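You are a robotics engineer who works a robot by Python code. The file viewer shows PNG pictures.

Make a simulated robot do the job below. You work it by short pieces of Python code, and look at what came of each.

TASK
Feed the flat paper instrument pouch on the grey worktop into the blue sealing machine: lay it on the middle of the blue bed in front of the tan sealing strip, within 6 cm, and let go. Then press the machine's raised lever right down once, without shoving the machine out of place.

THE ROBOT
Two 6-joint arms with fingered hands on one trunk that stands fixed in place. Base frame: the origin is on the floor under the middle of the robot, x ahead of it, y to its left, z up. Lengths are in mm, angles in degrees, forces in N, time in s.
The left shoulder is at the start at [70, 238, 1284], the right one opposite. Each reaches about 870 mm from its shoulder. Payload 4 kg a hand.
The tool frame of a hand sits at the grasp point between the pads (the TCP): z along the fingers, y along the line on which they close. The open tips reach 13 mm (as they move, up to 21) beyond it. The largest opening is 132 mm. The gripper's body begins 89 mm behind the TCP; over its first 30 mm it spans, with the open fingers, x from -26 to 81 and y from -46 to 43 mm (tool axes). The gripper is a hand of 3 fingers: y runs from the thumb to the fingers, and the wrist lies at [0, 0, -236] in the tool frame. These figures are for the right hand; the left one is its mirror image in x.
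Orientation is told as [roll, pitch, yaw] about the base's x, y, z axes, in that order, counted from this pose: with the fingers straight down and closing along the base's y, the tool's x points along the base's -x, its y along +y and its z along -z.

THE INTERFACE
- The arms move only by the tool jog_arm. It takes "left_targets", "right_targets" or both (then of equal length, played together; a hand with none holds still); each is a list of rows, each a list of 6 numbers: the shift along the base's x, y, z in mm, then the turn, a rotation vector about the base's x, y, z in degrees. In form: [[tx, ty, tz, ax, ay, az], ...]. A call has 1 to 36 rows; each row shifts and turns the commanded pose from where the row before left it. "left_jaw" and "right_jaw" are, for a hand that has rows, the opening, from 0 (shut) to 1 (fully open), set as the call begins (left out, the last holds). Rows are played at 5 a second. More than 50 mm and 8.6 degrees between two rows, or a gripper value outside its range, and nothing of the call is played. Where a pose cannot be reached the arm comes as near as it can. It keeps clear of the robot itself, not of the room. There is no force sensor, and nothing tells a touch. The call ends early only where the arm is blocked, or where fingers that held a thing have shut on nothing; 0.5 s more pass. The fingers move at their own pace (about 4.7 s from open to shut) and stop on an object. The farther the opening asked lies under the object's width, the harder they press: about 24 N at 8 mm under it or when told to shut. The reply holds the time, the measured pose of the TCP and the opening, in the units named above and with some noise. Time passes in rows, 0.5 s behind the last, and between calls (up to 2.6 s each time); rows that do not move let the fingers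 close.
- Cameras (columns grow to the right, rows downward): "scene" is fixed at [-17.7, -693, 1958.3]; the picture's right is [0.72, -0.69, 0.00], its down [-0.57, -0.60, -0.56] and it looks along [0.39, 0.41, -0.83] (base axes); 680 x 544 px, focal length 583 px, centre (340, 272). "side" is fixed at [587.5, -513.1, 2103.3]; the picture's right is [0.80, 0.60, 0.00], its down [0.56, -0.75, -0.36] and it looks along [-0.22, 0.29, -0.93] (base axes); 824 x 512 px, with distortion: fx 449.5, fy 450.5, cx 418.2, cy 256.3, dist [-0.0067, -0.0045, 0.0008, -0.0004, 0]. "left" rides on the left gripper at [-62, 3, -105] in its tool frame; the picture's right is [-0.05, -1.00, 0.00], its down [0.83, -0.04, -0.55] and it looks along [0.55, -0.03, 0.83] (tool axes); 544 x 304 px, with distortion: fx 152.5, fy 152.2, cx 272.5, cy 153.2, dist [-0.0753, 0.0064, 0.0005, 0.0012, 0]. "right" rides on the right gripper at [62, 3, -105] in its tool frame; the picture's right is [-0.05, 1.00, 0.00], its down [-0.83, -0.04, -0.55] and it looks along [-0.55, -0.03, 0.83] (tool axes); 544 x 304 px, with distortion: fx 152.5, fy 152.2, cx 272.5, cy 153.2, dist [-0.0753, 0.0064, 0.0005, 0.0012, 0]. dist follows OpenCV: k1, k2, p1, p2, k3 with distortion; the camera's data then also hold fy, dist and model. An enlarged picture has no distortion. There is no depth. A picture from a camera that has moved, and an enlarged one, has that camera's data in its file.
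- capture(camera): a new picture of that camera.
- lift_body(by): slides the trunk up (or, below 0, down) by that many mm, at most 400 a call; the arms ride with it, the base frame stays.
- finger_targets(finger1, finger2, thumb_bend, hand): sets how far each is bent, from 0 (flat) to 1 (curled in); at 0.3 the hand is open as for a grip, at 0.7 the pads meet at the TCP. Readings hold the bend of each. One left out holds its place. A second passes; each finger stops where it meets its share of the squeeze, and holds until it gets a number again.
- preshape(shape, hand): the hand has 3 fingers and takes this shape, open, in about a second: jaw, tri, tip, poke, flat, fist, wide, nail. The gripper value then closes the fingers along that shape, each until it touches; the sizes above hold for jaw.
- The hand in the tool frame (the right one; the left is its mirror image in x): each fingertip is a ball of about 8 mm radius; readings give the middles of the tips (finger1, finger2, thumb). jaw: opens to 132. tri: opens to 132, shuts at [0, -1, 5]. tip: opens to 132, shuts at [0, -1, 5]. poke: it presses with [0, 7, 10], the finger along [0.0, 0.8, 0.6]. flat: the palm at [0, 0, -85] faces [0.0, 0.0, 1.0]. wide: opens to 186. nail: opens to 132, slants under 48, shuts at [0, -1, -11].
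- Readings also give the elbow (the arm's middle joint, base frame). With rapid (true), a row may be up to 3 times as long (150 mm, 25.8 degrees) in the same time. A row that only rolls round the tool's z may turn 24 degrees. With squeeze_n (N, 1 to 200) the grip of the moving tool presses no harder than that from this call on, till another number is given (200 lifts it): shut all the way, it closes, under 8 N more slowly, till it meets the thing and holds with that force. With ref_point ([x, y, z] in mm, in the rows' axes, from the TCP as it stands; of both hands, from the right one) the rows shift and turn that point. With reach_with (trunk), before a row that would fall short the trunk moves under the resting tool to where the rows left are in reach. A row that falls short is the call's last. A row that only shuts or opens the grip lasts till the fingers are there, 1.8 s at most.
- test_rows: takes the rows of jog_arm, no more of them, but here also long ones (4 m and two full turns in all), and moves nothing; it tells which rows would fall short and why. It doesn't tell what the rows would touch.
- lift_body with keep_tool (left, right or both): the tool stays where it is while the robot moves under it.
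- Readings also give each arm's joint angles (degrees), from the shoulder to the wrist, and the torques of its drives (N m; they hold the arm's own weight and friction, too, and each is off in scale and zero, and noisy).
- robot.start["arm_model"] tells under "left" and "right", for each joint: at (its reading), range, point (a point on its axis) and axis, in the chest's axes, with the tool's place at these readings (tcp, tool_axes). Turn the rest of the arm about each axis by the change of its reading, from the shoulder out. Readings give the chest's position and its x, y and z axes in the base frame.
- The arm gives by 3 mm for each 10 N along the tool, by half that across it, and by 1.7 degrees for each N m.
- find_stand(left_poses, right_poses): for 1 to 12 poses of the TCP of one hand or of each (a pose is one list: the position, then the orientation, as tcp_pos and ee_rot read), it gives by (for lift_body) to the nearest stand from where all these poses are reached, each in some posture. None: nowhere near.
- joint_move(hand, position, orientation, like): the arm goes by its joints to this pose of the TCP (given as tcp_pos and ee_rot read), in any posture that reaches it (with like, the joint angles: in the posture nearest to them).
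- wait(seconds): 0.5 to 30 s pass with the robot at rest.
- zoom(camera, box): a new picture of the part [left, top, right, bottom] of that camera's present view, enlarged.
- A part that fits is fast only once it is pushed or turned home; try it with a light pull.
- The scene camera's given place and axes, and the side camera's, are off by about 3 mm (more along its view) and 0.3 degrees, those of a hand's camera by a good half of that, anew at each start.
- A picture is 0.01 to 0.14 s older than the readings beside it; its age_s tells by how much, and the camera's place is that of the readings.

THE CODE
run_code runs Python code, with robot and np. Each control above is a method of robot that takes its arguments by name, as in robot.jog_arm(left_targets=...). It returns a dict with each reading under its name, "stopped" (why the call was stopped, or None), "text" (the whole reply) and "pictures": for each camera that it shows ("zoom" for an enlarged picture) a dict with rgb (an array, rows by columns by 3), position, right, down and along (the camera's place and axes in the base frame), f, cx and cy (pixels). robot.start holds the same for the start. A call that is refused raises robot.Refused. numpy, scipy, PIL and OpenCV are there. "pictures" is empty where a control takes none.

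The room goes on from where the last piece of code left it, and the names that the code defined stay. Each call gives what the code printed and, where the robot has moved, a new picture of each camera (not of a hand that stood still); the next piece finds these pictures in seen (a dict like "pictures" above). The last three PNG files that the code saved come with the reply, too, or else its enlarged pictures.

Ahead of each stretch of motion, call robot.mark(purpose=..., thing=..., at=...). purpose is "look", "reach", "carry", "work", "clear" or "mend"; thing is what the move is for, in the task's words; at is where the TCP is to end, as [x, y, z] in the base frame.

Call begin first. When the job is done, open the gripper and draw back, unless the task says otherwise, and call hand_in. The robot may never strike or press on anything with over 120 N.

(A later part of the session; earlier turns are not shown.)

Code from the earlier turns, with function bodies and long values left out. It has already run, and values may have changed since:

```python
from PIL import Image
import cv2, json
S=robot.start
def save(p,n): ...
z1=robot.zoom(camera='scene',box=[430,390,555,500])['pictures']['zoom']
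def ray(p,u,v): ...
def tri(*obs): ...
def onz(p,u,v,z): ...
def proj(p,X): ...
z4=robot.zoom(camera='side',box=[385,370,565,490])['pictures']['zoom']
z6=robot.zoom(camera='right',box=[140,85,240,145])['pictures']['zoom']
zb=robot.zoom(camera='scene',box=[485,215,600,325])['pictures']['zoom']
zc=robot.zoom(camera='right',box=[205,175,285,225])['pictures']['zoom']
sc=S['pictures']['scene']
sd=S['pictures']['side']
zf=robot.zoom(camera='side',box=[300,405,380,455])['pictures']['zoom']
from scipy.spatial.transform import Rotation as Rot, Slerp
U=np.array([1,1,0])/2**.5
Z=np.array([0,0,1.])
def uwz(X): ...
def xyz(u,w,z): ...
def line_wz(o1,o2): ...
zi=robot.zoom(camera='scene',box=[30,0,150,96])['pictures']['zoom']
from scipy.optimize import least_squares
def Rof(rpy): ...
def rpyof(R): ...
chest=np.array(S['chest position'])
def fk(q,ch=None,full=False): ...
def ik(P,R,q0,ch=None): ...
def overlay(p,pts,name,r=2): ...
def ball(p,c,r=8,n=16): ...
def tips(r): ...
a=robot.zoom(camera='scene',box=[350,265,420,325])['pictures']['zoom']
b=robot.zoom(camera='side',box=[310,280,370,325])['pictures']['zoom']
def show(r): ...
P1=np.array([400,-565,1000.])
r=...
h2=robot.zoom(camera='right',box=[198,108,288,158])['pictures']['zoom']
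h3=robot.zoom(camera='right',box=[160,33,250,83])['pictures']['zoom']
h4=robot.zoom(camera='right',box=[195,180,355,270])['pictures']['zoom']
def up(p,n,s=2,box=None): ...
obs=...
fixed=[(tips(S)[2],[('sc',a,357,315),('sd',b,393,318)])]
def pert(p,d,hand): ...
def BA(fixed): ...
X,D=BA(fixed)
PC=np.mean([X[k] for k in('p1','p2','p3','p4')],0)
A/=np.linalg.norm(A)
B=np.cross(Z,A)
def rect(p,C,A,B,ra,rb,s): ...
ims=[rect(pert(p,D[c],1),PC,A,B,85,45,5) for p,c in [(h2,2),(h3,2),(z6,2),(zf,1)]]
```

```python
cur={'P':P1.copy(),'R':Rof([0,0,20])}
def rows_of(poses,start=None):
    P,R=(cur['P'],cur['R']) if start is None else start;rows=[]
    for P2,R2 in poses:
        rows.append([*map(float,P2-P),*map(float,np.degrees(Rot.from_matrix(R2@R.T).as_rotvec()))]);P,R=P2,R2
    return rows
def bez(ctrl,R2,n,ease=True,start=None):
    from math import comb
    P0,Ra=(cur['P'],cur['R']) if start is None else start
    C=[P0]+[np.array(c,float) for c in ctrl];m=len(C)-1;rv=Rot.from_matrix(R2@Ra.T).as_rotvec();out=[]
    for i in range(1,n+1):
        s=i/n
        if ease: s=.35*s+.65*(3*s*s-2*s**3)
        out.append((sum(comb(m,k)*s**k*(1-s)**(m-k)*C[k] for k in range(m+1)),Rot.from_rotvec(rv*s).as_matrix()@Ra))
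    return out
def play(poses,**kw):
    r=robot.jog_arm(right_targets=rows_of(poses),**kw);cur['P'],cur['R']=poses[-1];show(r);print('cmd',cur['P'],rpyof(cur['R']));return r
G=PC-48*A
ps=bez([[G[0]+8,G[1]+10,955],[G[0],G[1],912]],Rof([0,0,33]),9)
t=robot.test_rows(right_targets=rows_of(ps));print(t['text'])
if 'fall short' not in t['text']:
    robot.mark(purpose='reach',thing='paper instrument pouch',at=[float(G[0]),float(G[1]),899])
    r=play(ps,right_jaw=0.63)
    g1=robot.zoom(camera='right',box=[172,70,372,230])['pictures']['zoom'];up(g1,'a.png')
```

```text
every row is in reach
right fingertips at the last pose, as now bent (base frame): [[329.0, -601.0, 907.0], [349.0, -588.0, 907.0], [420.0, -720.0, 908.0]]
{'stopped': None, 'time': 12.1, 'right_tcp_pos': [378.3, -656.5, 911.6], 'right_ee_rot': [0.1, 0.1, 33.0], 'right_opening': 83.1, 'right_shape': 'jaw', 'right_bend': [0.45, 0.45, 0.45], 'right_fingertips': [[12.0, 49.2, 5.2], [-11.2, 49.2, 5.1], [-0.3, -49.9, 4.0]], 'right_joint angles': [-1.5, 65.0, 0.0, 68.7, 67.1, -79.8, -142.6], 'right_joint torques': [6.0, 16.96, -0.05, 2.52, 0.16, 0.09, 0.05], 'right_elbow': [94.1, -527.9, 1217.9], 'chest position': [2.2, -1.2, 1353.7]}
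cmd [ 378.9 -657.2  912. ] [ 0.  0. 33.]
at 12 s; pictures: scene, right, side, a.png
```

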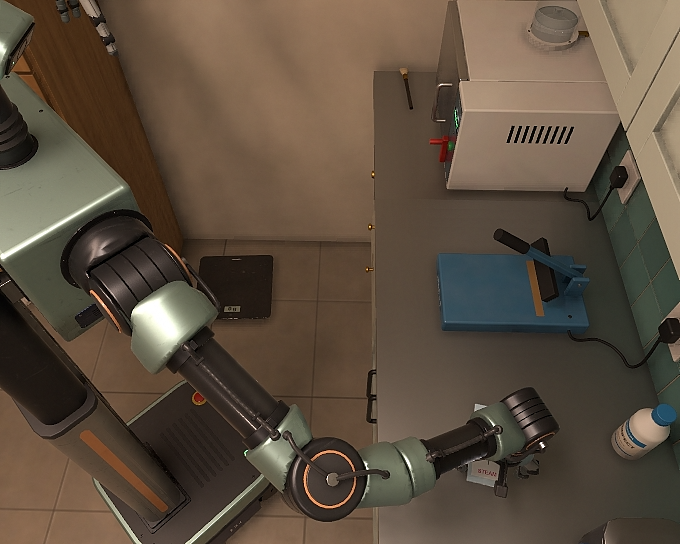

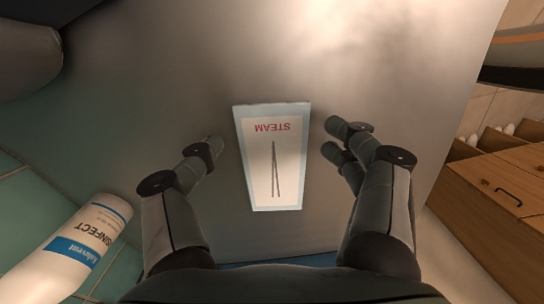

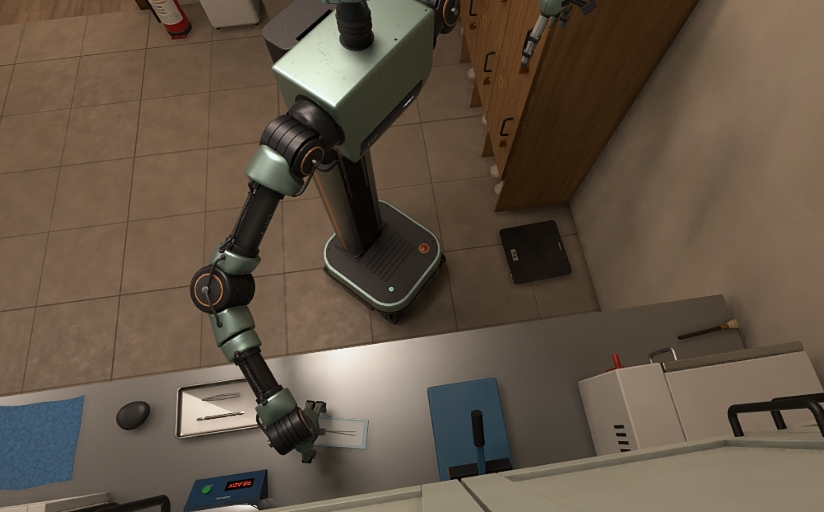

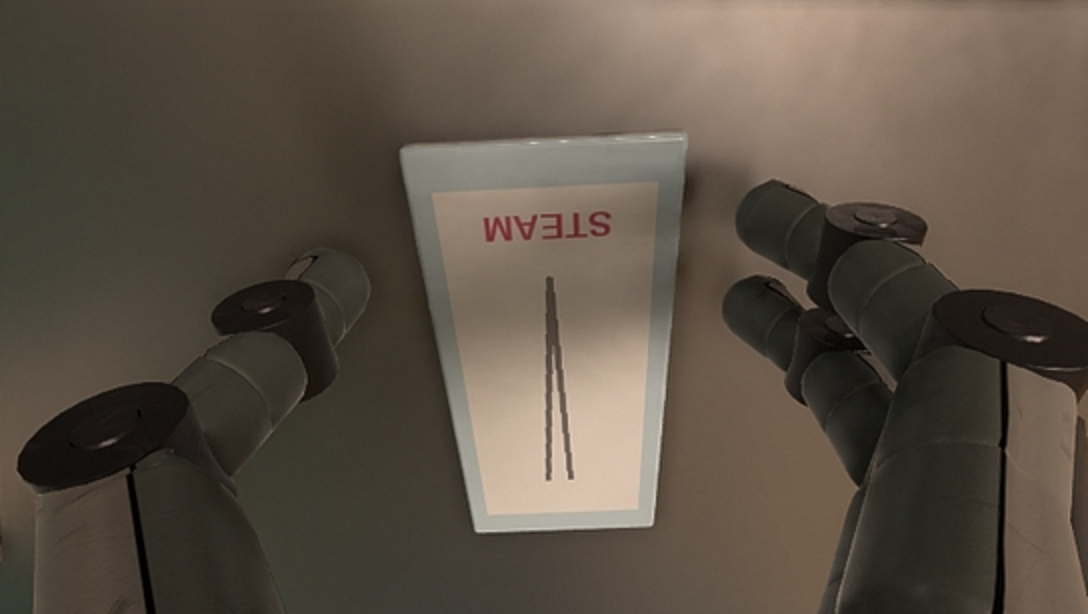

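```python
r2=r
for k,uv in zip(('p1','p2','p3','p4'),[(639,510),(488,515),(432,192),(658.5,181)]): obs[k].append(('h',g1,uv[0]/2,uv[1]/2))
tp=tips(r2)
fixed2=fixed+[(tp[0],[('h',g1,773/2,217/2)]),(tp[1],[('h',g1,757/2,307/2)]),(tp[2],[('h',g1,331/2,285/2)])]
X,D=BA(fixed2)
PC=np.mean([X[k] for k in('p1','p2','p3','p4')],0);print(PC,(np.array(r2['right_tcp_pos'])-PC)@np.array([A,B,Z]).T)
g2=robot.zoom(camera='right',box=[290,105,400,175])['pictures']['zoom']
g3=robot.zoom(camera='right',box=[160,115,260,175])['pictures']['zoom']
q2=pert(g2,D[2],1);q3=pert(g3,D[2],1)
overlay(q2,ball(q2,tp[0])+ball(q2,tp[1]),'a.png',1);overlay(q3,ball(q3,tp[2],9),'b.png',1)
# worktop height from the sealer's foot
q=pert(h4,D[2],1)
for uv in [(700,110),(400,218)]:
    o,d=ray(q,uv[0]/2,uv[1]/2);print(uwz(o+d*(91-o@U)/(d@U)))
```

```text
cost 31.912547252425377
[[0.52, -2.37, -2.17, 0.08, -0.3, 0.15], [-0.2, 0.22, -2.79, 0.44, -0.02, -0.13], [1.22, 1.81, 1.99, 0.39, 0.29, -0.09]]
p1 [ 457.1 -570.7  883.8] [-80.3 726.8 883.8] [0.6 0.6 1.1]
p2 [ 488.4 -617.9  883.3] [-91.6 782.3 883.3] [0.6 0.6 1.2]
p3 [ 382.3 -687.2  884.1] [-215.6  756.2  884.1] [0.6 0.7 1.3]
p4 [ 351.5 -640.   884.9] [-204.   701.1  884.9] [0.6 0.7 1.2]
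s1 [ 687.9 -530.2  916.8] [111.5 861.3 916.8] [0.8 0.7 1.2]
s2 [ 699.1 -541.2  916.3] [111.7 877.  916.3] [0.8 0.7 1.3]
s3 [ 786.5 -431.   916.5] [251.3 860.9 916.5] [0.9 0.8 1.3]
lamp [ 736.4 -578.2  916.5] [111.8 929.6 916.5] [0.9 0.7 1.3]
piv [ 781.1 -555.6  959.7] [159.4 945.2 959.7] [0.9 0.8 1.3]
end [ 660.  -403.2 1097.4] [ 181.6  751.8 1097.4] [0.8 0.7 1.2]
[ 419.8 -628.9  884. ] [-49.8  -0.5  27.6]
[ 91.  723.8 880.1]
[ 91.  846.8 882.2]
at 12 s; pictures: a.png, b.png
```

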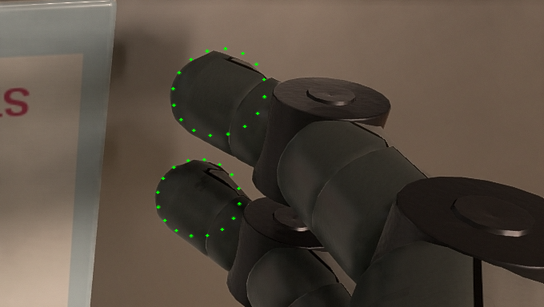

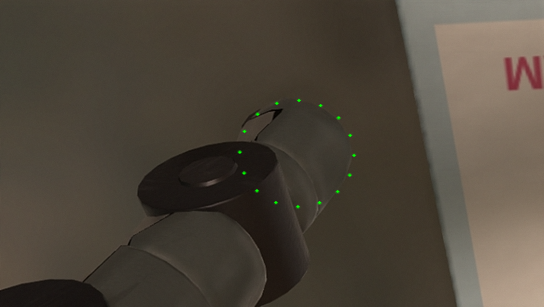

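```python
G=cur['P']+2.5*A;G[2]=891.5
robot.mark(purpose='reach',thing='paper instrument pouch',at=G.tolist())
r=play(bez([G],cur['R'],4))
g1b=robot.zoom(camera='right',box=[172,70,372,230])['pictures']['zoom'];up(g1b,'a.png')
```

```text
{'stopped': None, 'time': 13.3, 'right_tcp_pos': [380.4, -656.0, 895.1], 'right_ee_rot': [0.2, 0.1, 33.1], 'right_opening': 82.7, 'right_shape': 'jaw', 'right_bend': [0.45, 0.45, 0.45], 'right_fingertips': [[12.0, 49.2, 5.2], [-11.2, 49.2, 5.1], [-0.3, -49.9, 4.0]], 'right_joint angles': [1.5, 61.1, 0.0, 65.5, 62.8, -80.1, -144.8], 'right_joint torques': [5.5, 13.51, -0.14, 2.01, 0.09, 0.11, -0.06], 'right_elbow': [102.6, -517.6, 1199.1], 'chest position': [1.2, 0.4, 1354.0]}
cmd [ 381.  -655.8  891.5] [ 0.  0. 33.]
at 13 s; pictures: scene, right, side, a.png
```

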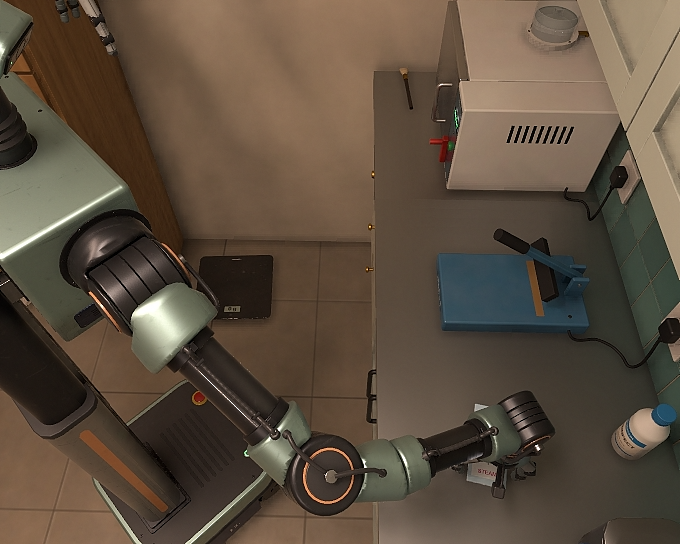

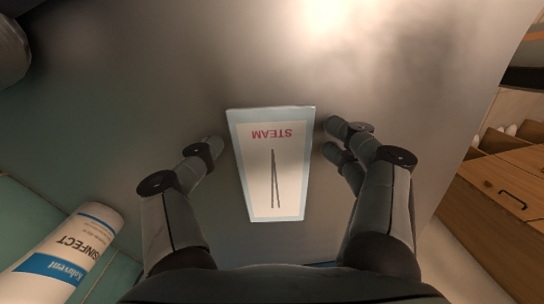

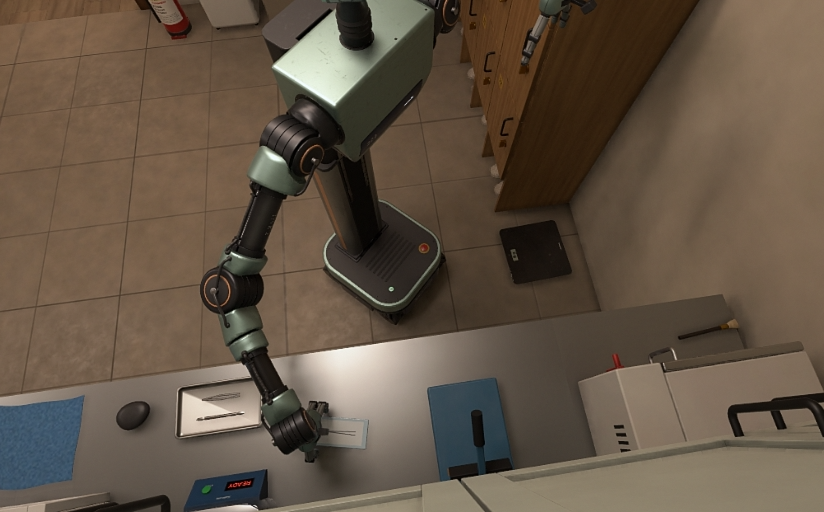

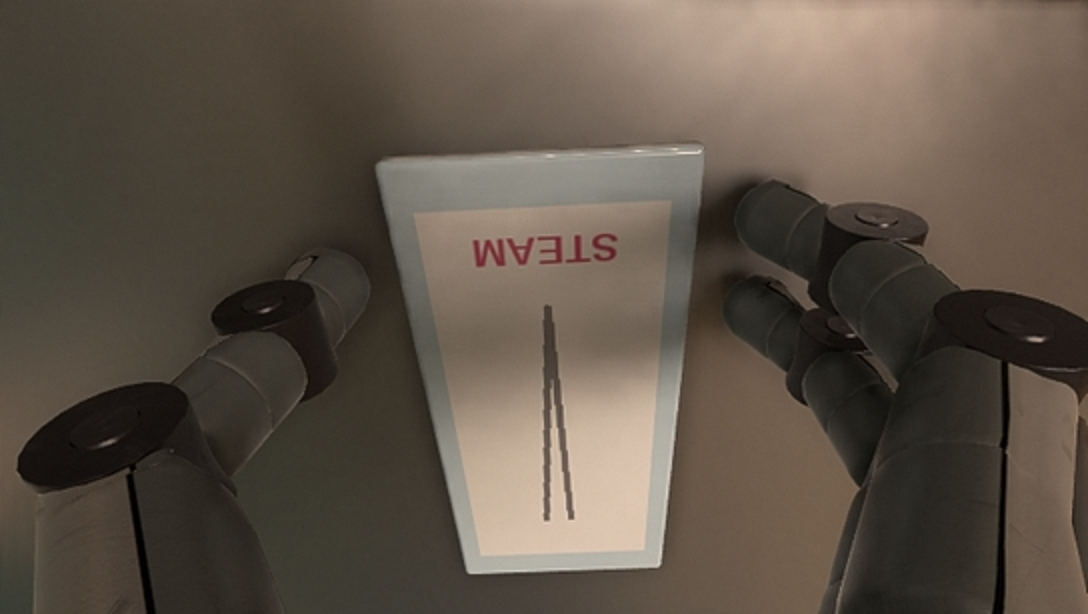

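```python
G=cur['P']+[0,0,2.3]
robot.mark(purpose='reach',thing='paper instrument pouch',at=G.tolist())
r=play([(G,cur['R'])]*2,right_jaw=0,squeeze_n=12)
g1c=robot.zoom(camera='right',box=[172,70,372,230])['pictures']['zoom'];up(g1c,'a.png')
```

```text
{'stopped': None, 'time': 14.2, 'right_tcp_pos': [380.6, -654.1, 893.6], 'right_ee_rot': [0.3, 0.1, 33.0], 'right_opening': 71.4, 'right_shape': 'jaw', 'right_bend': [0.5, 0.5, 0.47], 'right_fingertips': [[12.2, 40.8, 5.0], [-11.8, 40.7, 4.2], [0.1, -47.2, 4.4]], 'right_joint angles': [0.8, 61.5, 0.0, 66.3, 63.4, -79.9, -144.1], 'right_joint torques': [5.57, 16.52, -0.01, 2.61, -0.04, 0.21, 0.0], 'right_elbow': [101.7, -517.7, 1203.7], 'chest position': [2.0, -0.9, 1354.4]}
cmd [ 381.  -655.8  893.8] [ 0.  0. 33.]
at 14 s; pictures: scene, right, side, a.png
```

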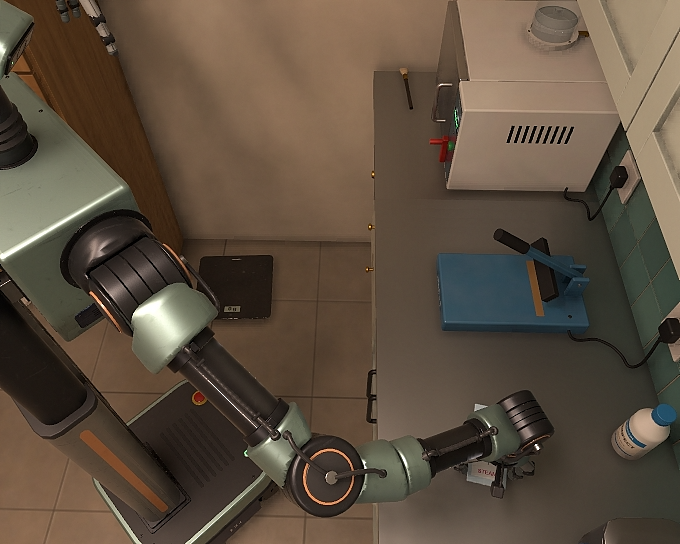

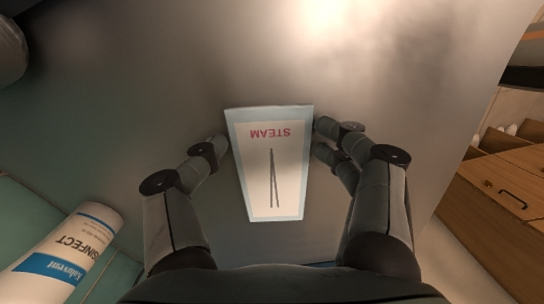

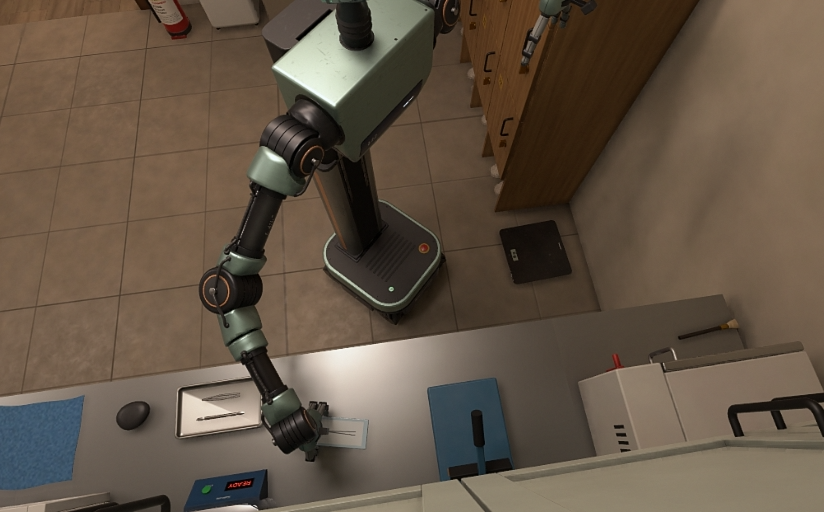

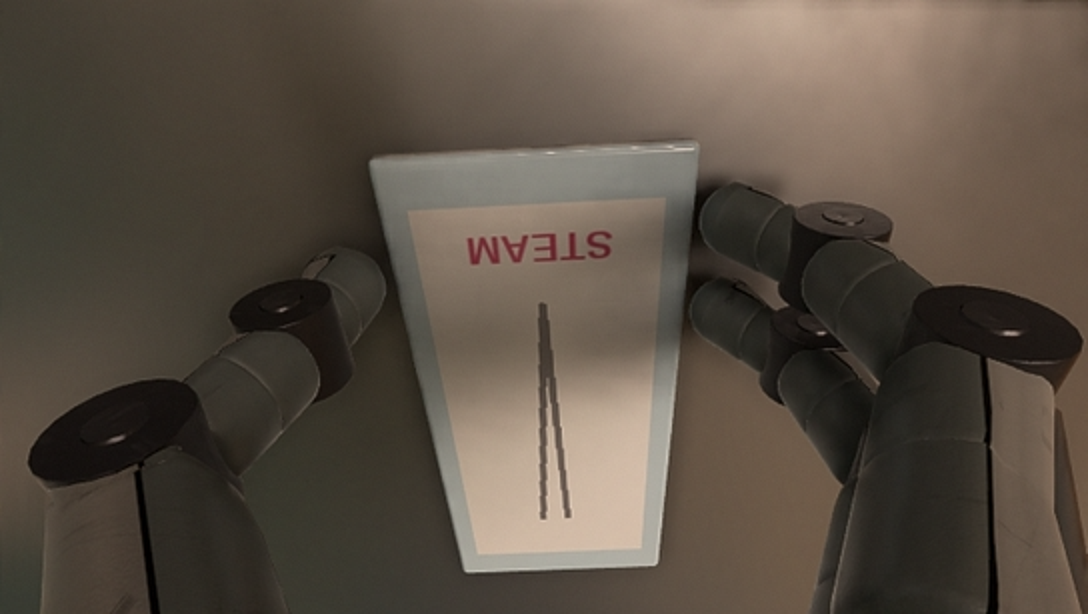

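```python
G=cur['P']+[0,0,-0.6]
r=play([(G,cur['R'])]*4,right_jaw=0,squeeze_n=12)
g1c=robot.zoom(camera='right',box=[172,70,372,230])['pictures']['zoom'];up(g1c,'a.png')
```

```text
{'stopped': None, 'time': 16.0, 'right_tcp_pos': [380.5, -652.7, 897.9], 'right_ee_rot': [0.2, 0.1, 33.0], 'right_opening': 50.6, 'right_shape': 'jaw', 'right_bend': [0.59, 0.58, 0.51], 'right_fingertips': [[12.4, 27.4, 5.5], [-11.7, 27.7, 4.7], [-0.3, -39.5, 4.7]], 'right_joint angles': [0.6, 61.7, 0.0, 66.6, 63.6, -79.9, -143.9], 'right_joint torques': [5.28, 14.03, -0.02, 1.36, -0.14, 0.48, -0.07], 'right_elbow': [99.8, -520.8, 1204.9], 'chest position': [1.4, 0.1, 1354.1]}
cmd [ 381.  -655.8  893.2] [ 0.  0. 33.]
at 16 s; pictures: scene, right, side, a.png
```

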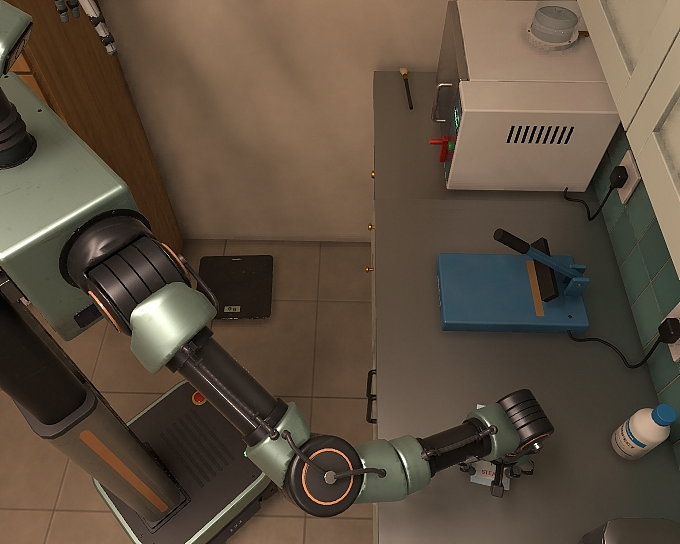

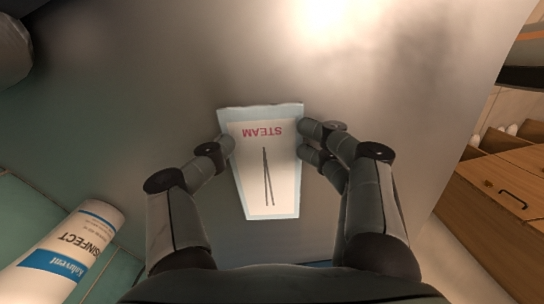

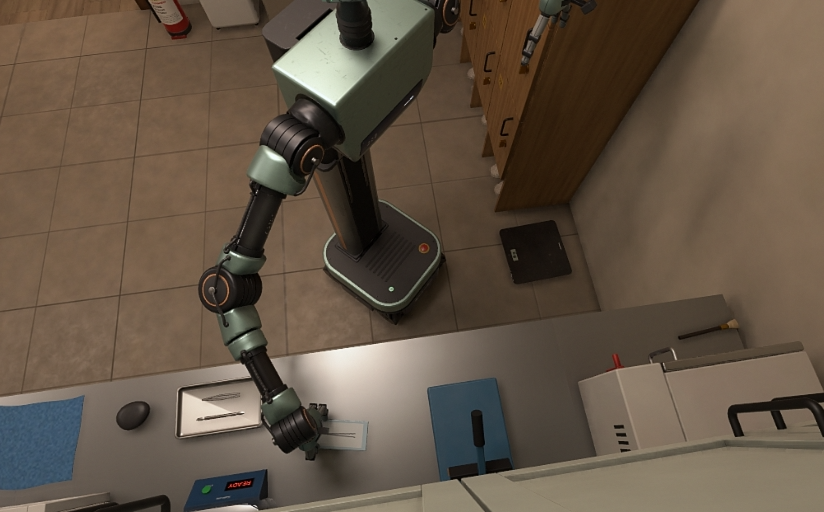

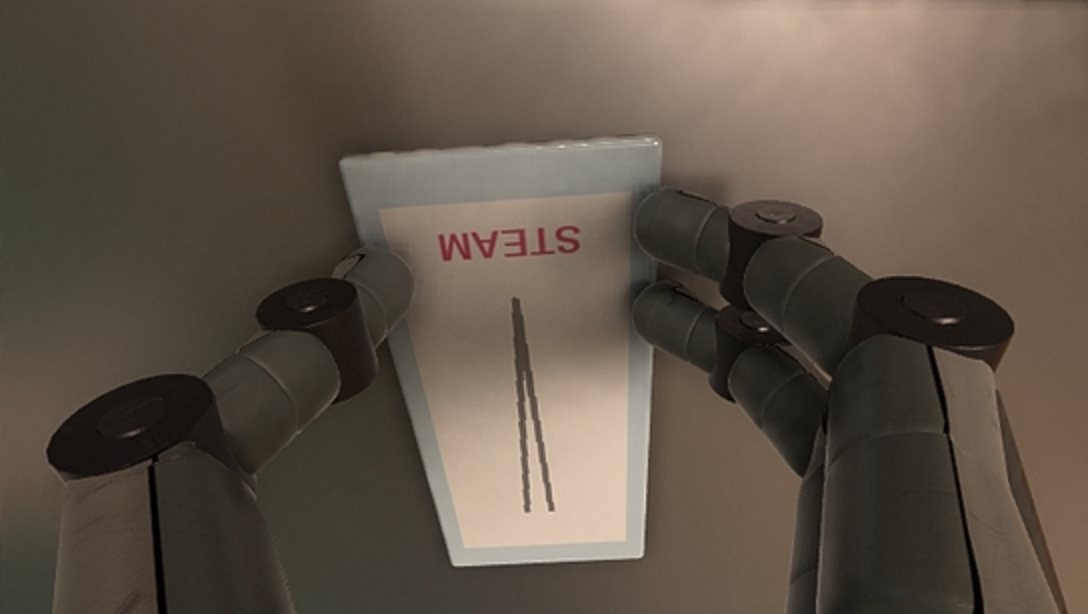

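```python
c=robot.capture(camera='right');print(c['text'])
g1d=robot.zoom(camera='right',box=[172,70,372,230])['pictures']['zoom'];up(g1d,'a.png')
e1=robot.zoom(camera='side',box=[220,320,440,460])['pictures']['zoom'];up(e1,'b.png',1)
e2=robot.zoom(camera='right',box=[400,0,544,200])['pictures']['zoom'];up(e2,'c.png')
for p,c_,uvs in [(sc,0,[(378.5,540),(375.5,300)]),(sd,1,[(250,361),(400,340)])]:
    for uv in uvs: print(uwz(onz(pert(p,D[c_],0),*uv,880.5)))
```

```text
taken
[-316.1  532.7  880.5]
[165.  531.4 880.5]
[-368.   530.7  880.5]
[ 38.1 531.7 880.5]
at 16 s; pictures: a.png, b.png, c.png
```

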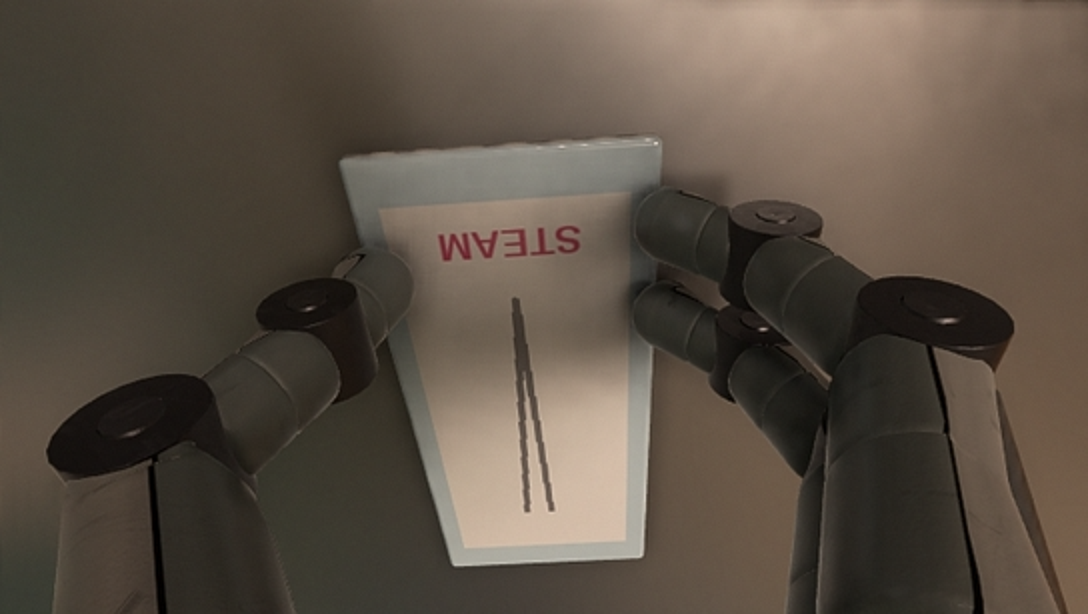

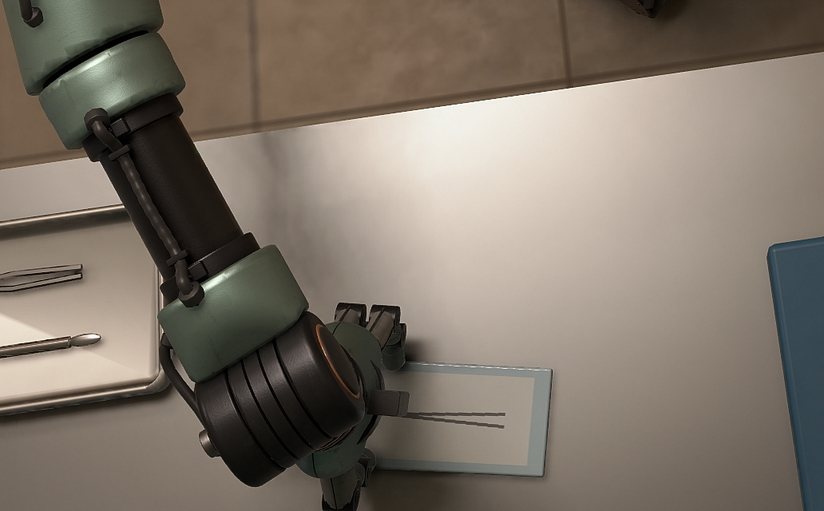

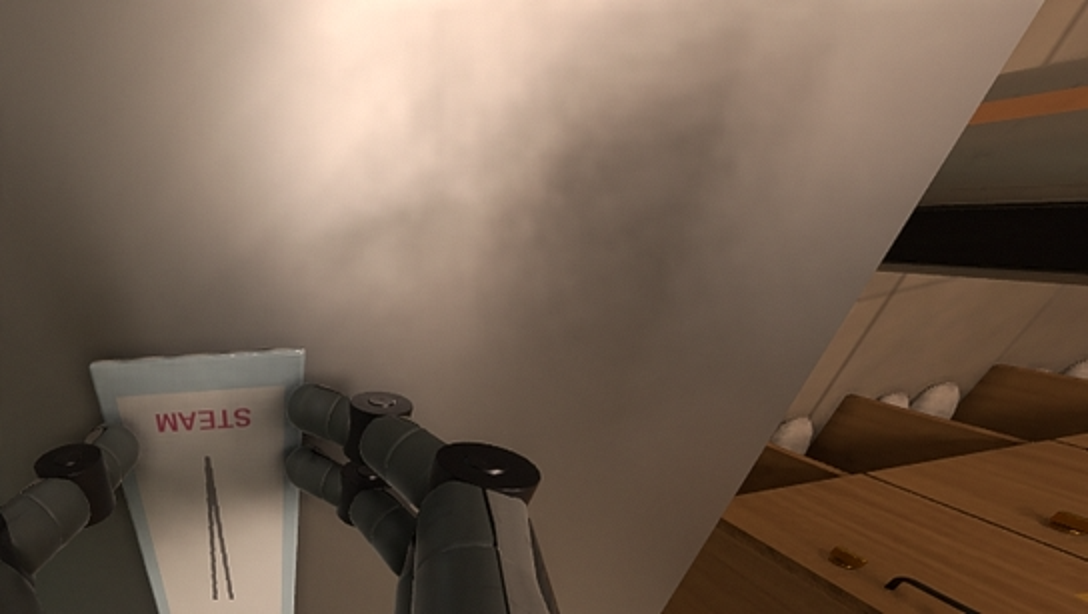

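```python
r3=r
for uv in [(1045,0),(876,272),(663,613)]: print('edge',uwz(onz(pert(e2,D[2],1),uv[0]/2,uv[1]/2,880.5)))
print('tray',uwz(onz(pert(sd,D[1],1),263,376,890)),uwz(onz(pert(sd,D[1],1),264,425,890)))
LA=(np.linalg.norm(X['p1']-X['p4'])+np.linalg.norm(X['p2']-X['p3']))/4;LB=(np.linalg.norm(X['p1']-X['p2'])+np.linalg.norm(X['p4']-X['p3']))/4
MOD=np.array([[LA,LB,0],[LA,-LB,0],[-LA,-LB,0],[-LA,LB,0]])
def pouch_pose(p,uvs,r,c=2):
    q=pert(p,D[c],1);T=np.array(r['right_tcp_pos']);R=Rof(r['right_ee_rot'])
    f=lambda x:np.concatenate([proj(q,x[:3]+Rot.from_euler('xyz',x[3:],degrees=True).apply(m))-np.array(uv)/2 for m,uv in zip(MOD,uvs)])
    s=least_squares(f,np.r_[T+R@[-48,0,8],r['right_ee_rot']])
    print('pouch top centre',s.x[:3],uwz(s.x[:3]),'rpy',s.x[3:],'in tool',R.T@(s.x[:3]-T),'res',np.abs(s.fun).max().round(2));return s.x
pouch_pose(g1b,[(645,551),(481,556),(414,212),(672,200)],dict(right_tcp_pos=[380.4,-656.0,895.1],right_ee_rot=[.2,.1,33.1]))
pouch_pose(g1c,[(642,549),(478,555),(408,210),(666,198)],dict(right_tcp_pos=[380.5,-652.7,897.9],right_ee_rot=[.2,.1,33.0]))
pp=pouch_pose(g1d,[(626,542),(464,549),(379,208),(632,192)],r3)
for dz in (70,140,200):
  print(dz)
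  for p in [[379,-657,893,0,0,33]]+[[*xyz(u,510,z),0,0,-45] for u in (-230,-150,-70,0,60) for z in(888,940)]+[[*xyz(181,720,935),0,-10,-45]]:
    q,e=ik(np.array(p[:3]),Rof(p[3:]),[20,40,0,70,30,-90,-100],chest+[0,0,dz]);print(uwz(p[:3]),q,round(e,1))
```

```text
edge [-247.2  534.4  880.5]
edge [-193.8  534.4  880.5]
edge [-28.9 534.9 880.5]
tray [-331.   576.7  890. ] [-330.5  698.8  890. ]
pouch top centre [ 419.5 -628.5  884.5] [-147.8  741.1  884.5] rpy [ 0.6  0.2 33.2] in tool [-47.8   1.6  10.5] res 0.11
pouch top centre [ 420.2 -628.4  886.6] [-147.2  741.5  886.6] rpy [ 0.3  0.2 33.3] in tool [-46.6  -1.3  11.2] res 0.26
pouch top centre [ 423.3 -633.7  884.2] [-148.8  747.4  884.2] rpy [ 0.3  0.3 34.2] in tool [-46.2  -7.4  13.6] res 0.13
70
[-196.6  732.6  893. ] [   1.1   61.1    0.    65.5   62.9  -79.5 -144.7] 0.0
[-230.  510.  888.] [-56.6  90.    0.  105.3  69.7 -42.8 -19.7] 73.2
[-230.  510.  940.] [-46.8  90.    0.  108.1  73.4 -57.3 -20.6] 107.8
[-150.  510.  888.] [-49.8  90.    0.  115.2  63.8 -49.3  -9.3] 31.5
[-150.  510.  940.] [-40.9  90.    0.  118.6  68.3 -61.4  -9.6] 60.7
[-70. 510. 888.] [-27.8  62.    0.  118.8  53.  -78.  -19.2] 0.0
[-70. 510. 940.] [-36.2  90.    0.  124.3  67.7 -61.6  -4.8] 7.1
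[ -0. 510. 888.] [ -10.5   35.2    0.   115.4   35.2 -100.4  -30.5] 0.0
[ -0. 510. 940.] [  -8.7   42.7    0.   121.6   43.9 -104.7  -23.4] 0.0
[ 60. 510. 888.] [  -0.8   19.5    0.   110.2   20.6 -108.2  -38. ] 0.0
[ 60. 510. 940.] [   1.5   23.7    0.   116.5   26.8 -115.   -33.4] 4.3
[181. 720. 935.] [ 40.5  13.    0.   59.8   3.9 -93.1 -52.4] 0.0
140
[-196.6  732.6  893. ] [   9.    50.9    0.    51.6   52.6  -74.8 -153. ] 0.0
[-230.  510.  888.] [-66.   89.7   0.  102.4  64.5 -28.  -17.1] 17.2
[-230.  510.  940.] [-59.5  90.    0.  104.5  68.4 -38.3 -19.2] 59.8
[-150.  510.  888.] [-42.3  66.7   0.  108.5  54.2 -57.  -24.7] 0.0
[-150.  510.  940.] [-52.5  90.    0.  114.   62.4 -45.4  -9.1] 20.0
[-70. 510. 888.] [-22.9  43.2   0.  108.1  39.8 -80.7 -32.6] 0.0
[-70. 510. 940.] [-26.2  55.9   0.  116.3  49.  -80.1 -23.2] 0.0
[ -0. 510. 888.] [-11.   27.1   0.  104.8  26.6 -92.2 -38.3] 0.0
[ -0. 510. 940.] [-10.9  32.9   0.  112.9  32.6 -98.5 -32.7] 0.0
[ 60. 510. 888.] [ -2.5  15.7   0.   99.7  15.8 -96.9 -42.4] 0.0
[ 60. 510. 940.] [  -1.5   18.5    0.   107.8   19.2 -105.4  -39.3] 0.0
[181. 720. 935.] [ 40.7  11.8   0.   46.9   2.8 -80.4 -52.4] 0.0
200
[-196.6  732.6  893. ] [  21.3   43.4    0.    29.4   44.6  -65.7 -164. ] 0.0
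[-230.  510.  888.] [-45.5  60.5   0.   94.1  57.  -46.7 -40.1] 0.0
[-230.  510.  940.] [-66.   88.7   0.  102.2  64.  -27.7 -17.7] 10.4
[-150.  510.  888.] [-31.8  47.5   0.   97.3  44.6 -63.4 -39. ] 0.0
[-150.  510.  940.] [-40.3  63.1   0.  107.1  52.6 -58.9 -27.2] 0.0
[-70. 510. 888.] [-19.3  33.4   0.   96.9  32.3 -76.6 -41.1] 0.0
[-70. 510. 940.] [-22.5  41.7   0.  106.7  38.6 -80.4 -33.8] 0.0
[ -0. 510. 888.] [ -9.6  21.7   0.   93.6  21.6 -83.8 -43.7] 0.0
[ -0. 510. 940.] [-10.9  26.3   0.  103.4  25.8 -91.2 -39.1] 0.0
[ 60. 510. 888.] [ -1.9  12.9   0.   88.5  12.9 -86.7 -45.3] 0.0
[ 60. 510. 940.] [ -2.6  15.3   0.   98.4  15.3 -95.6 -42.8] 0.0
[181. 720. 935.] [ 47.7  10.6   0.   23.3   1.1 -63.6 -52.8] 0.0
at 16 s; pictures: none, as the robot has not moved
```

```python
A=np.array([np.cos(np.radians(34)),np.sin(np.radians(34)),0]);B=np.cross(Z,A)
G=pp[:3]-47.5*A-0.7*B;G[2]=893.2;Rg=Rof([0,0,34])
robot.mark(purpose='mend',thing='paper instrument pouch',at=G.tolist())
r=play([(cur['P']+[0,0,6],cur['R']),((cur['P']+G)/2+[0,0,7],Rg),(G+[0,0,7],Rg),(G+[0,0,6],Rg),(G+[0,0,3],Rg),(G,Rg)],right_jaw=0.565)
g=robot.zoom(camera='right',box=[172,70,372,230])['pictures']['zoom'];up(g,'a.png')
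if r['right_tcp_pos'][2]<895.5:
    r=play([(G,Rg)],right_jaw=65/132,squeeze_n=4)
    g=robot.zoom(camera='right',box=[172,70,372,230])['pictures']['zoom'];up(g,'b.png')
```

```text
{'stopped': None, 'time': 17.6, 'right_tcp_pos': [383.7, -659.7, 894.7], 'right_ee_rot': [0.0, -0.1, 34.0], 'right_opening': 73.9, 'right_shape': 'jaw', 'right_bend': [0.47, 0.48, 0.48], 'right_fingertips': [[11.6, 45.5, 4.3], [-11.9, 44.6, 4.9], [0.1, -46.8, 3.6]], 'right_joint angles': [3.3, 60.4, 0.0, 63.9, 61.7, -80.4, -146.9], 'right_joint torques': [6.26, 14.62, -0.19, 2.37, 0.05, -0.05, -0.06], 'right_elbow': [108.7, -516.3, 1197.2], 'chest position': [1.3, -0.5, 1355.0]}
cmd [ 384.3 -660.8  893.2] [ 0.  0. 34.]
{'stopped': None, 'time': 18.7, 'right_tcp_pos': [384.8, -660.2, 895.2], 'right_ee_rot': [0.1, -0.1, 34.0], 'right_opening': 66.1, 'right_shape': 'jaw', 'right_bend': [0.5, 0.5, 0.5], 'right_fingertips': [[11.4, 41.1, 5.1], [-12.3, 41.0, 4.9], [0.5, -42.3, 3.5]], 'right_joint angles': [3.4, 60.3, 0.0, 63.9, 61.7, -80.5, -146.9], 'right_joint torques': [5.61, 15.74, 0.04, 2.51, -0.11, 0.4, -0.05], 'right_elbow': [108.7, -516.3, 1197.2], 'chest position': [1.2, -0.3, 1355.0]}
cmd [ 384.3 -660.8  893.2] [ 0.  0. 34.]
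at 19 s; pictures: scene, right, side, a.png, b.png
```

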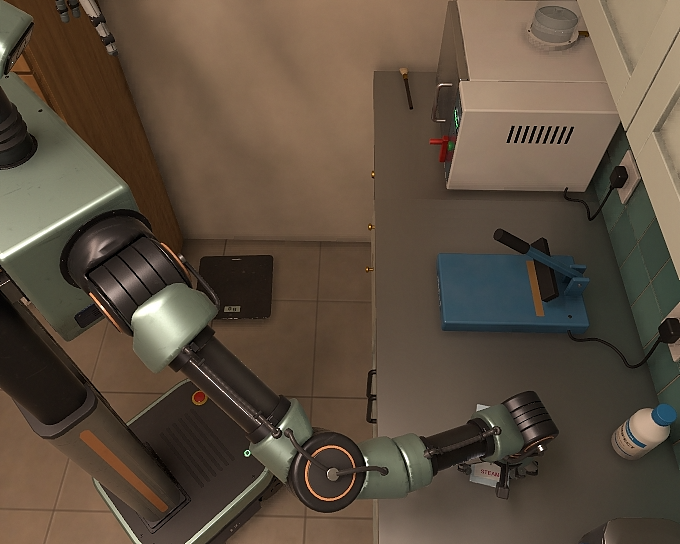

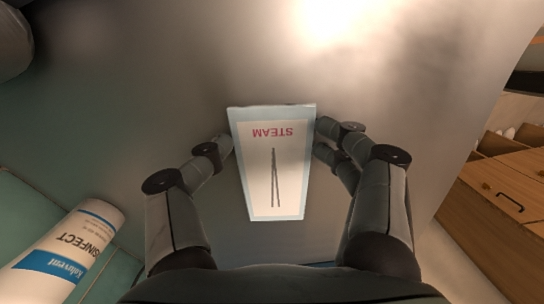

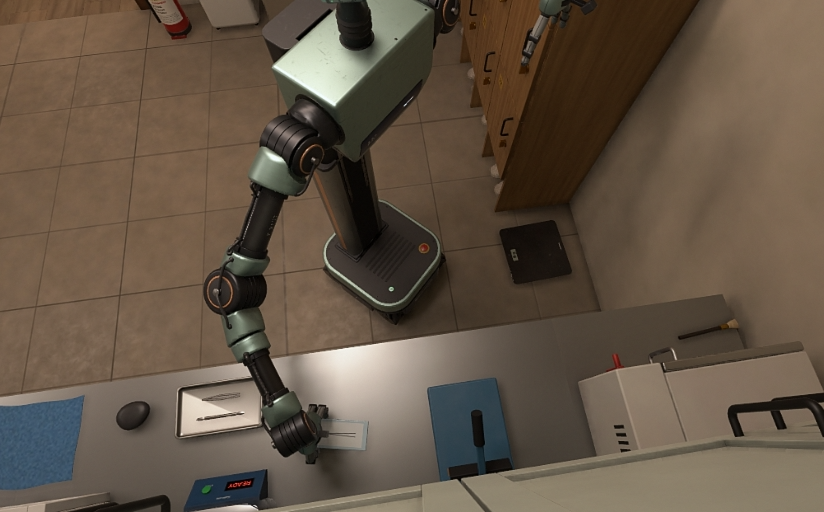

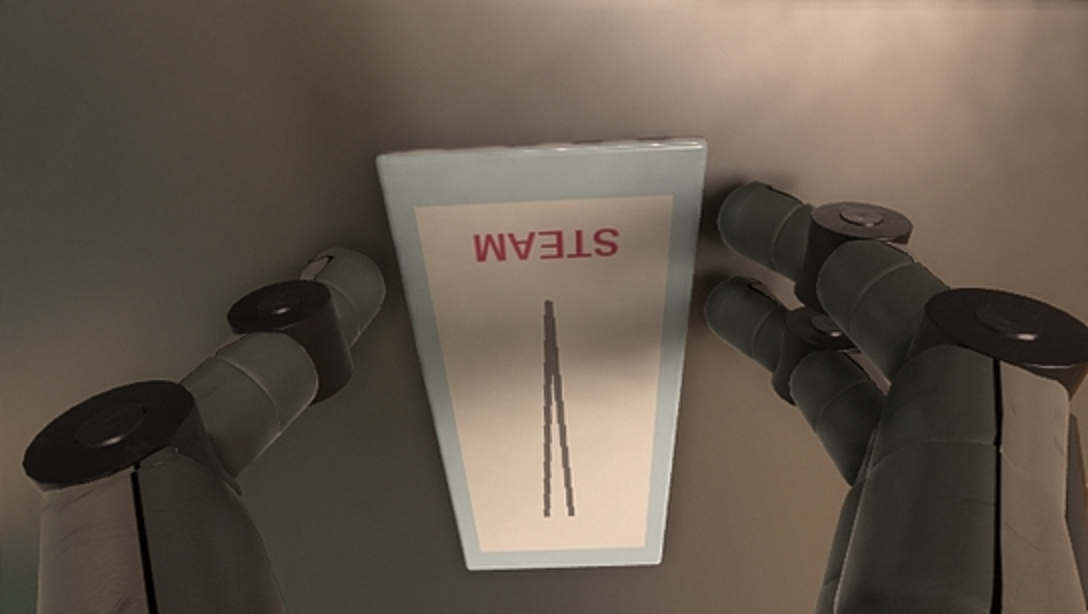

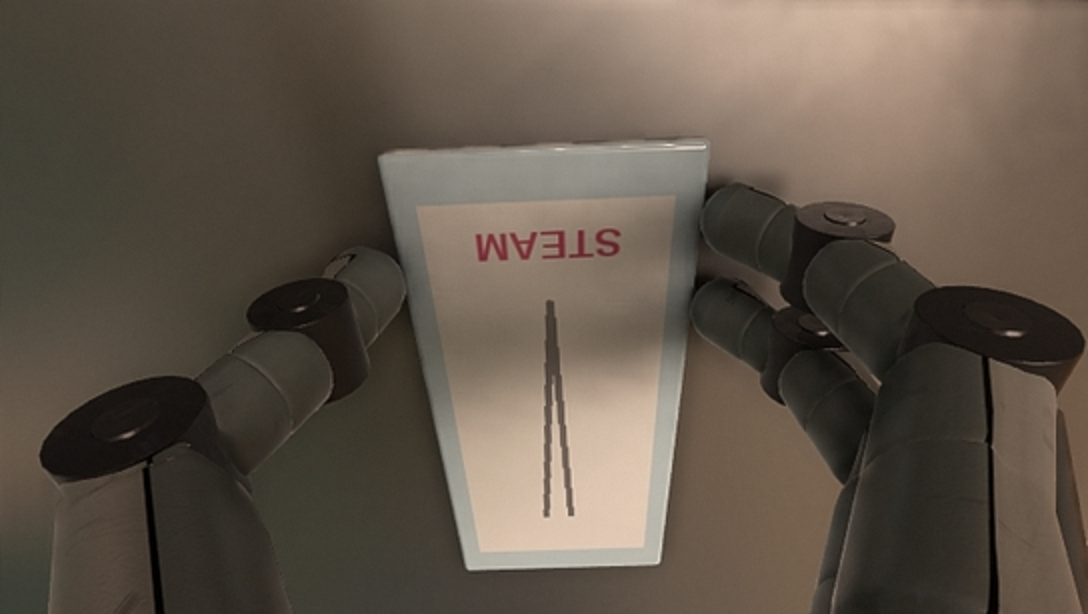

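```python
Rw=Rof([0,0,-45])
ps=bez([xyz(-110,715,894.3),xyz(-25,650,894),xyz(-15,565,894)],Rw,18)
t=robot.test_rows(right_targets=rows_of(ps));print(t['text'])
if 'fall short' not in t['text']:
    robot.mark(purpose='carry',thing='paper instrument pouch',at=xyz(-15,509,894).tolist())
    r=play(ps)
    g=robot.zoom(camera='right',box=[172,70,372,230])['pictures']['zoom'];up(g,'b.png')
```

```text
every row is in reach
right fingertips at the last pose, as now bent (base frame): [[410.0, -372.0, 889.0], [426.0, -389.0, 889.0], [359.0, -439.0, 890.0]]
{'stopped': None, 'time': 22.9, 'right_tcp_pos': [389.2, -408.6, 894.7], 'right_ee_rot': [-0.2, -0.1, -44.7], 'right_opening': 65.5, 'right_shape': 'jaw', 'right_bend': [0.5, 0.5, 0.5], 'right_fingertips': [[11.7, 41.3, 4.9], [-12.3, 41.0, 4.9], [0.5, -42.3, 3.5]], 'right_joint angles': [-6.2, 42.2, 0.0, 107.8, 42.1, -97.0, -33.3], 'right_joint torques': [5.62, 9.69, -0.03, 4.31, 0.12, 0.09, 0.03], 'right_elbow': [73.8, -452.0, 1115.4], 'chest position': [1.5, -0.2, 1355.0]}
cmd [ 388.9 -410.1  894. ] [  0.   0. -45.]
at 23 s; pictures: scene, right, side, b.png
```

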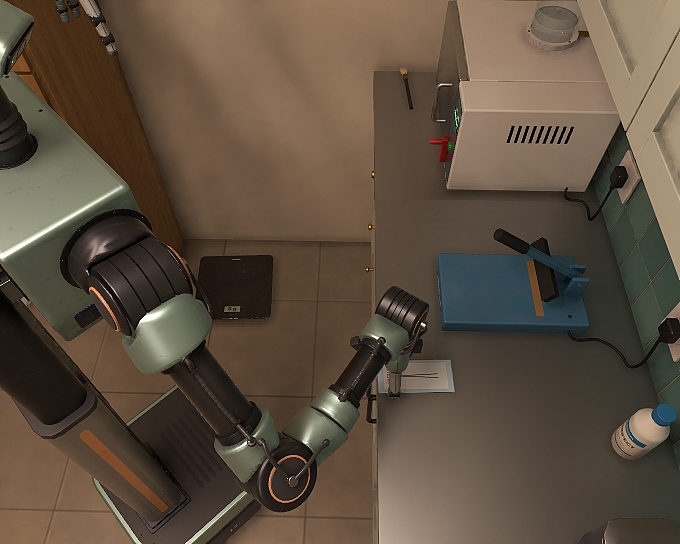

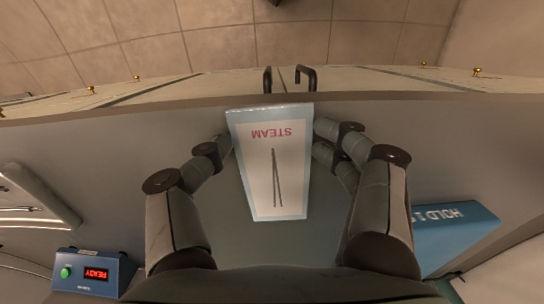

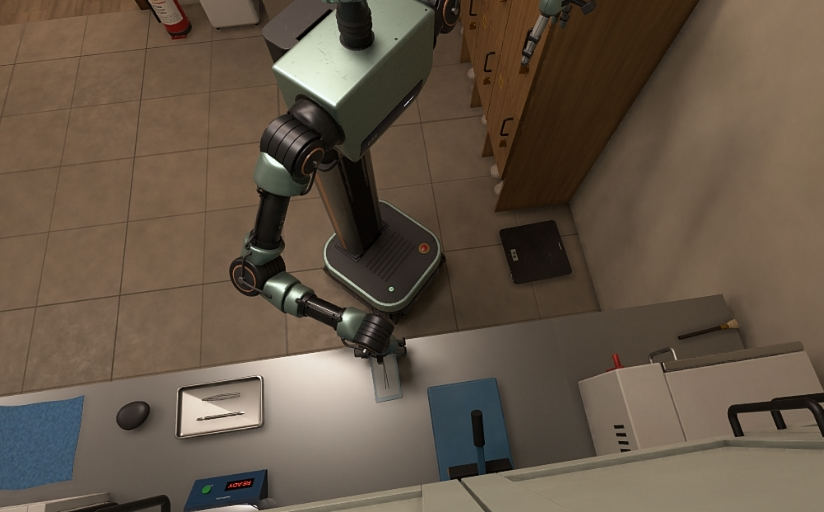

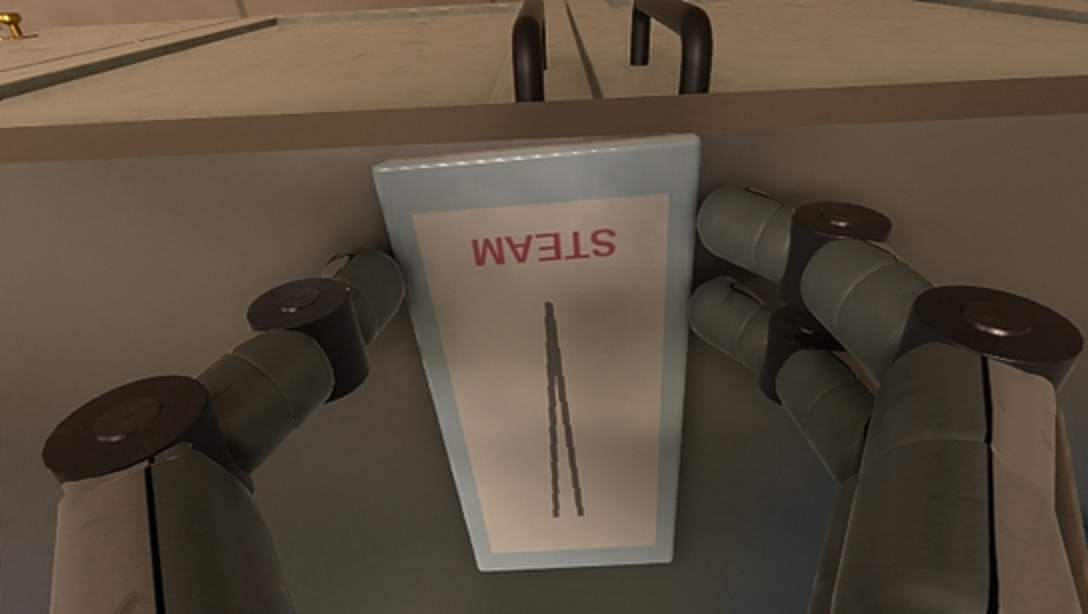

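```python
es=[uwz(onz(pert(g,D[2],1),uv[0]/2,uv[1]/2,880.7)) for uv in [(200,153),(900,120)]];print(es)
pp=pouch_pose(g,[(655,545),(492,553),(411,214),(669,194)],r)
we=np.mean([e[1] for e in es]);wt=we-23.0+0.8;print(wt)
r=play(bez([xyz(-15,wt,894.7)],Rw,7))
g=robot.zoom(camera='right',box=[172,70,372,230])['pictures']['zoom'];up(g,'b.png')
s_=robot.zoom(camera='scene',box=[340,335,453,425])['pictures']['zoom'];up(s_,'a.png',1)
```

```text
[array([-86.9, 536.8, 880.7]), array([ 61.1, 536.3, 880.7])]
pouch top centre [ 424.9 -441.9  884.3] [-12.  613.  884.3] rpy [  0.3   0.6 -42.5] in tool [-48.8   1.5  10.5] res 0.12
514.3698951931237
{'stopped': None, 'time': 25.3, 'right_tcp_pos': [352.5, -373.5, 895.4], 'right_ee_rot': [-0.2, -0.1, -44.6], 'right_opening': 65.0, 'right_shape': 'jaw', 'right_bend': [0.5, 0.51, 0.5], 'right_fingertips': [[11.7, 41.3, 4.9], [-12.2, 39.8, 5.4], [0.5, -42.3, 3.5]], 'right_joint angles': [-13.1, 41.6, 0.0, 117.0, 40.5, -97.4, -27.6], 'right_joint torques': [4.09, 8.96, -0.11, 4.24, 0.07, 0.1, -0.08], 'right_elbow': [44.1, -450.1, 1114.0], 'chest position': [1.3, -0.1, 1355.0]}
cmd [ 353.1 -374.3  894.7] [  0.   0. -45.]
at 25 s; pictures: scene, right, side, b.png, a.png
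```

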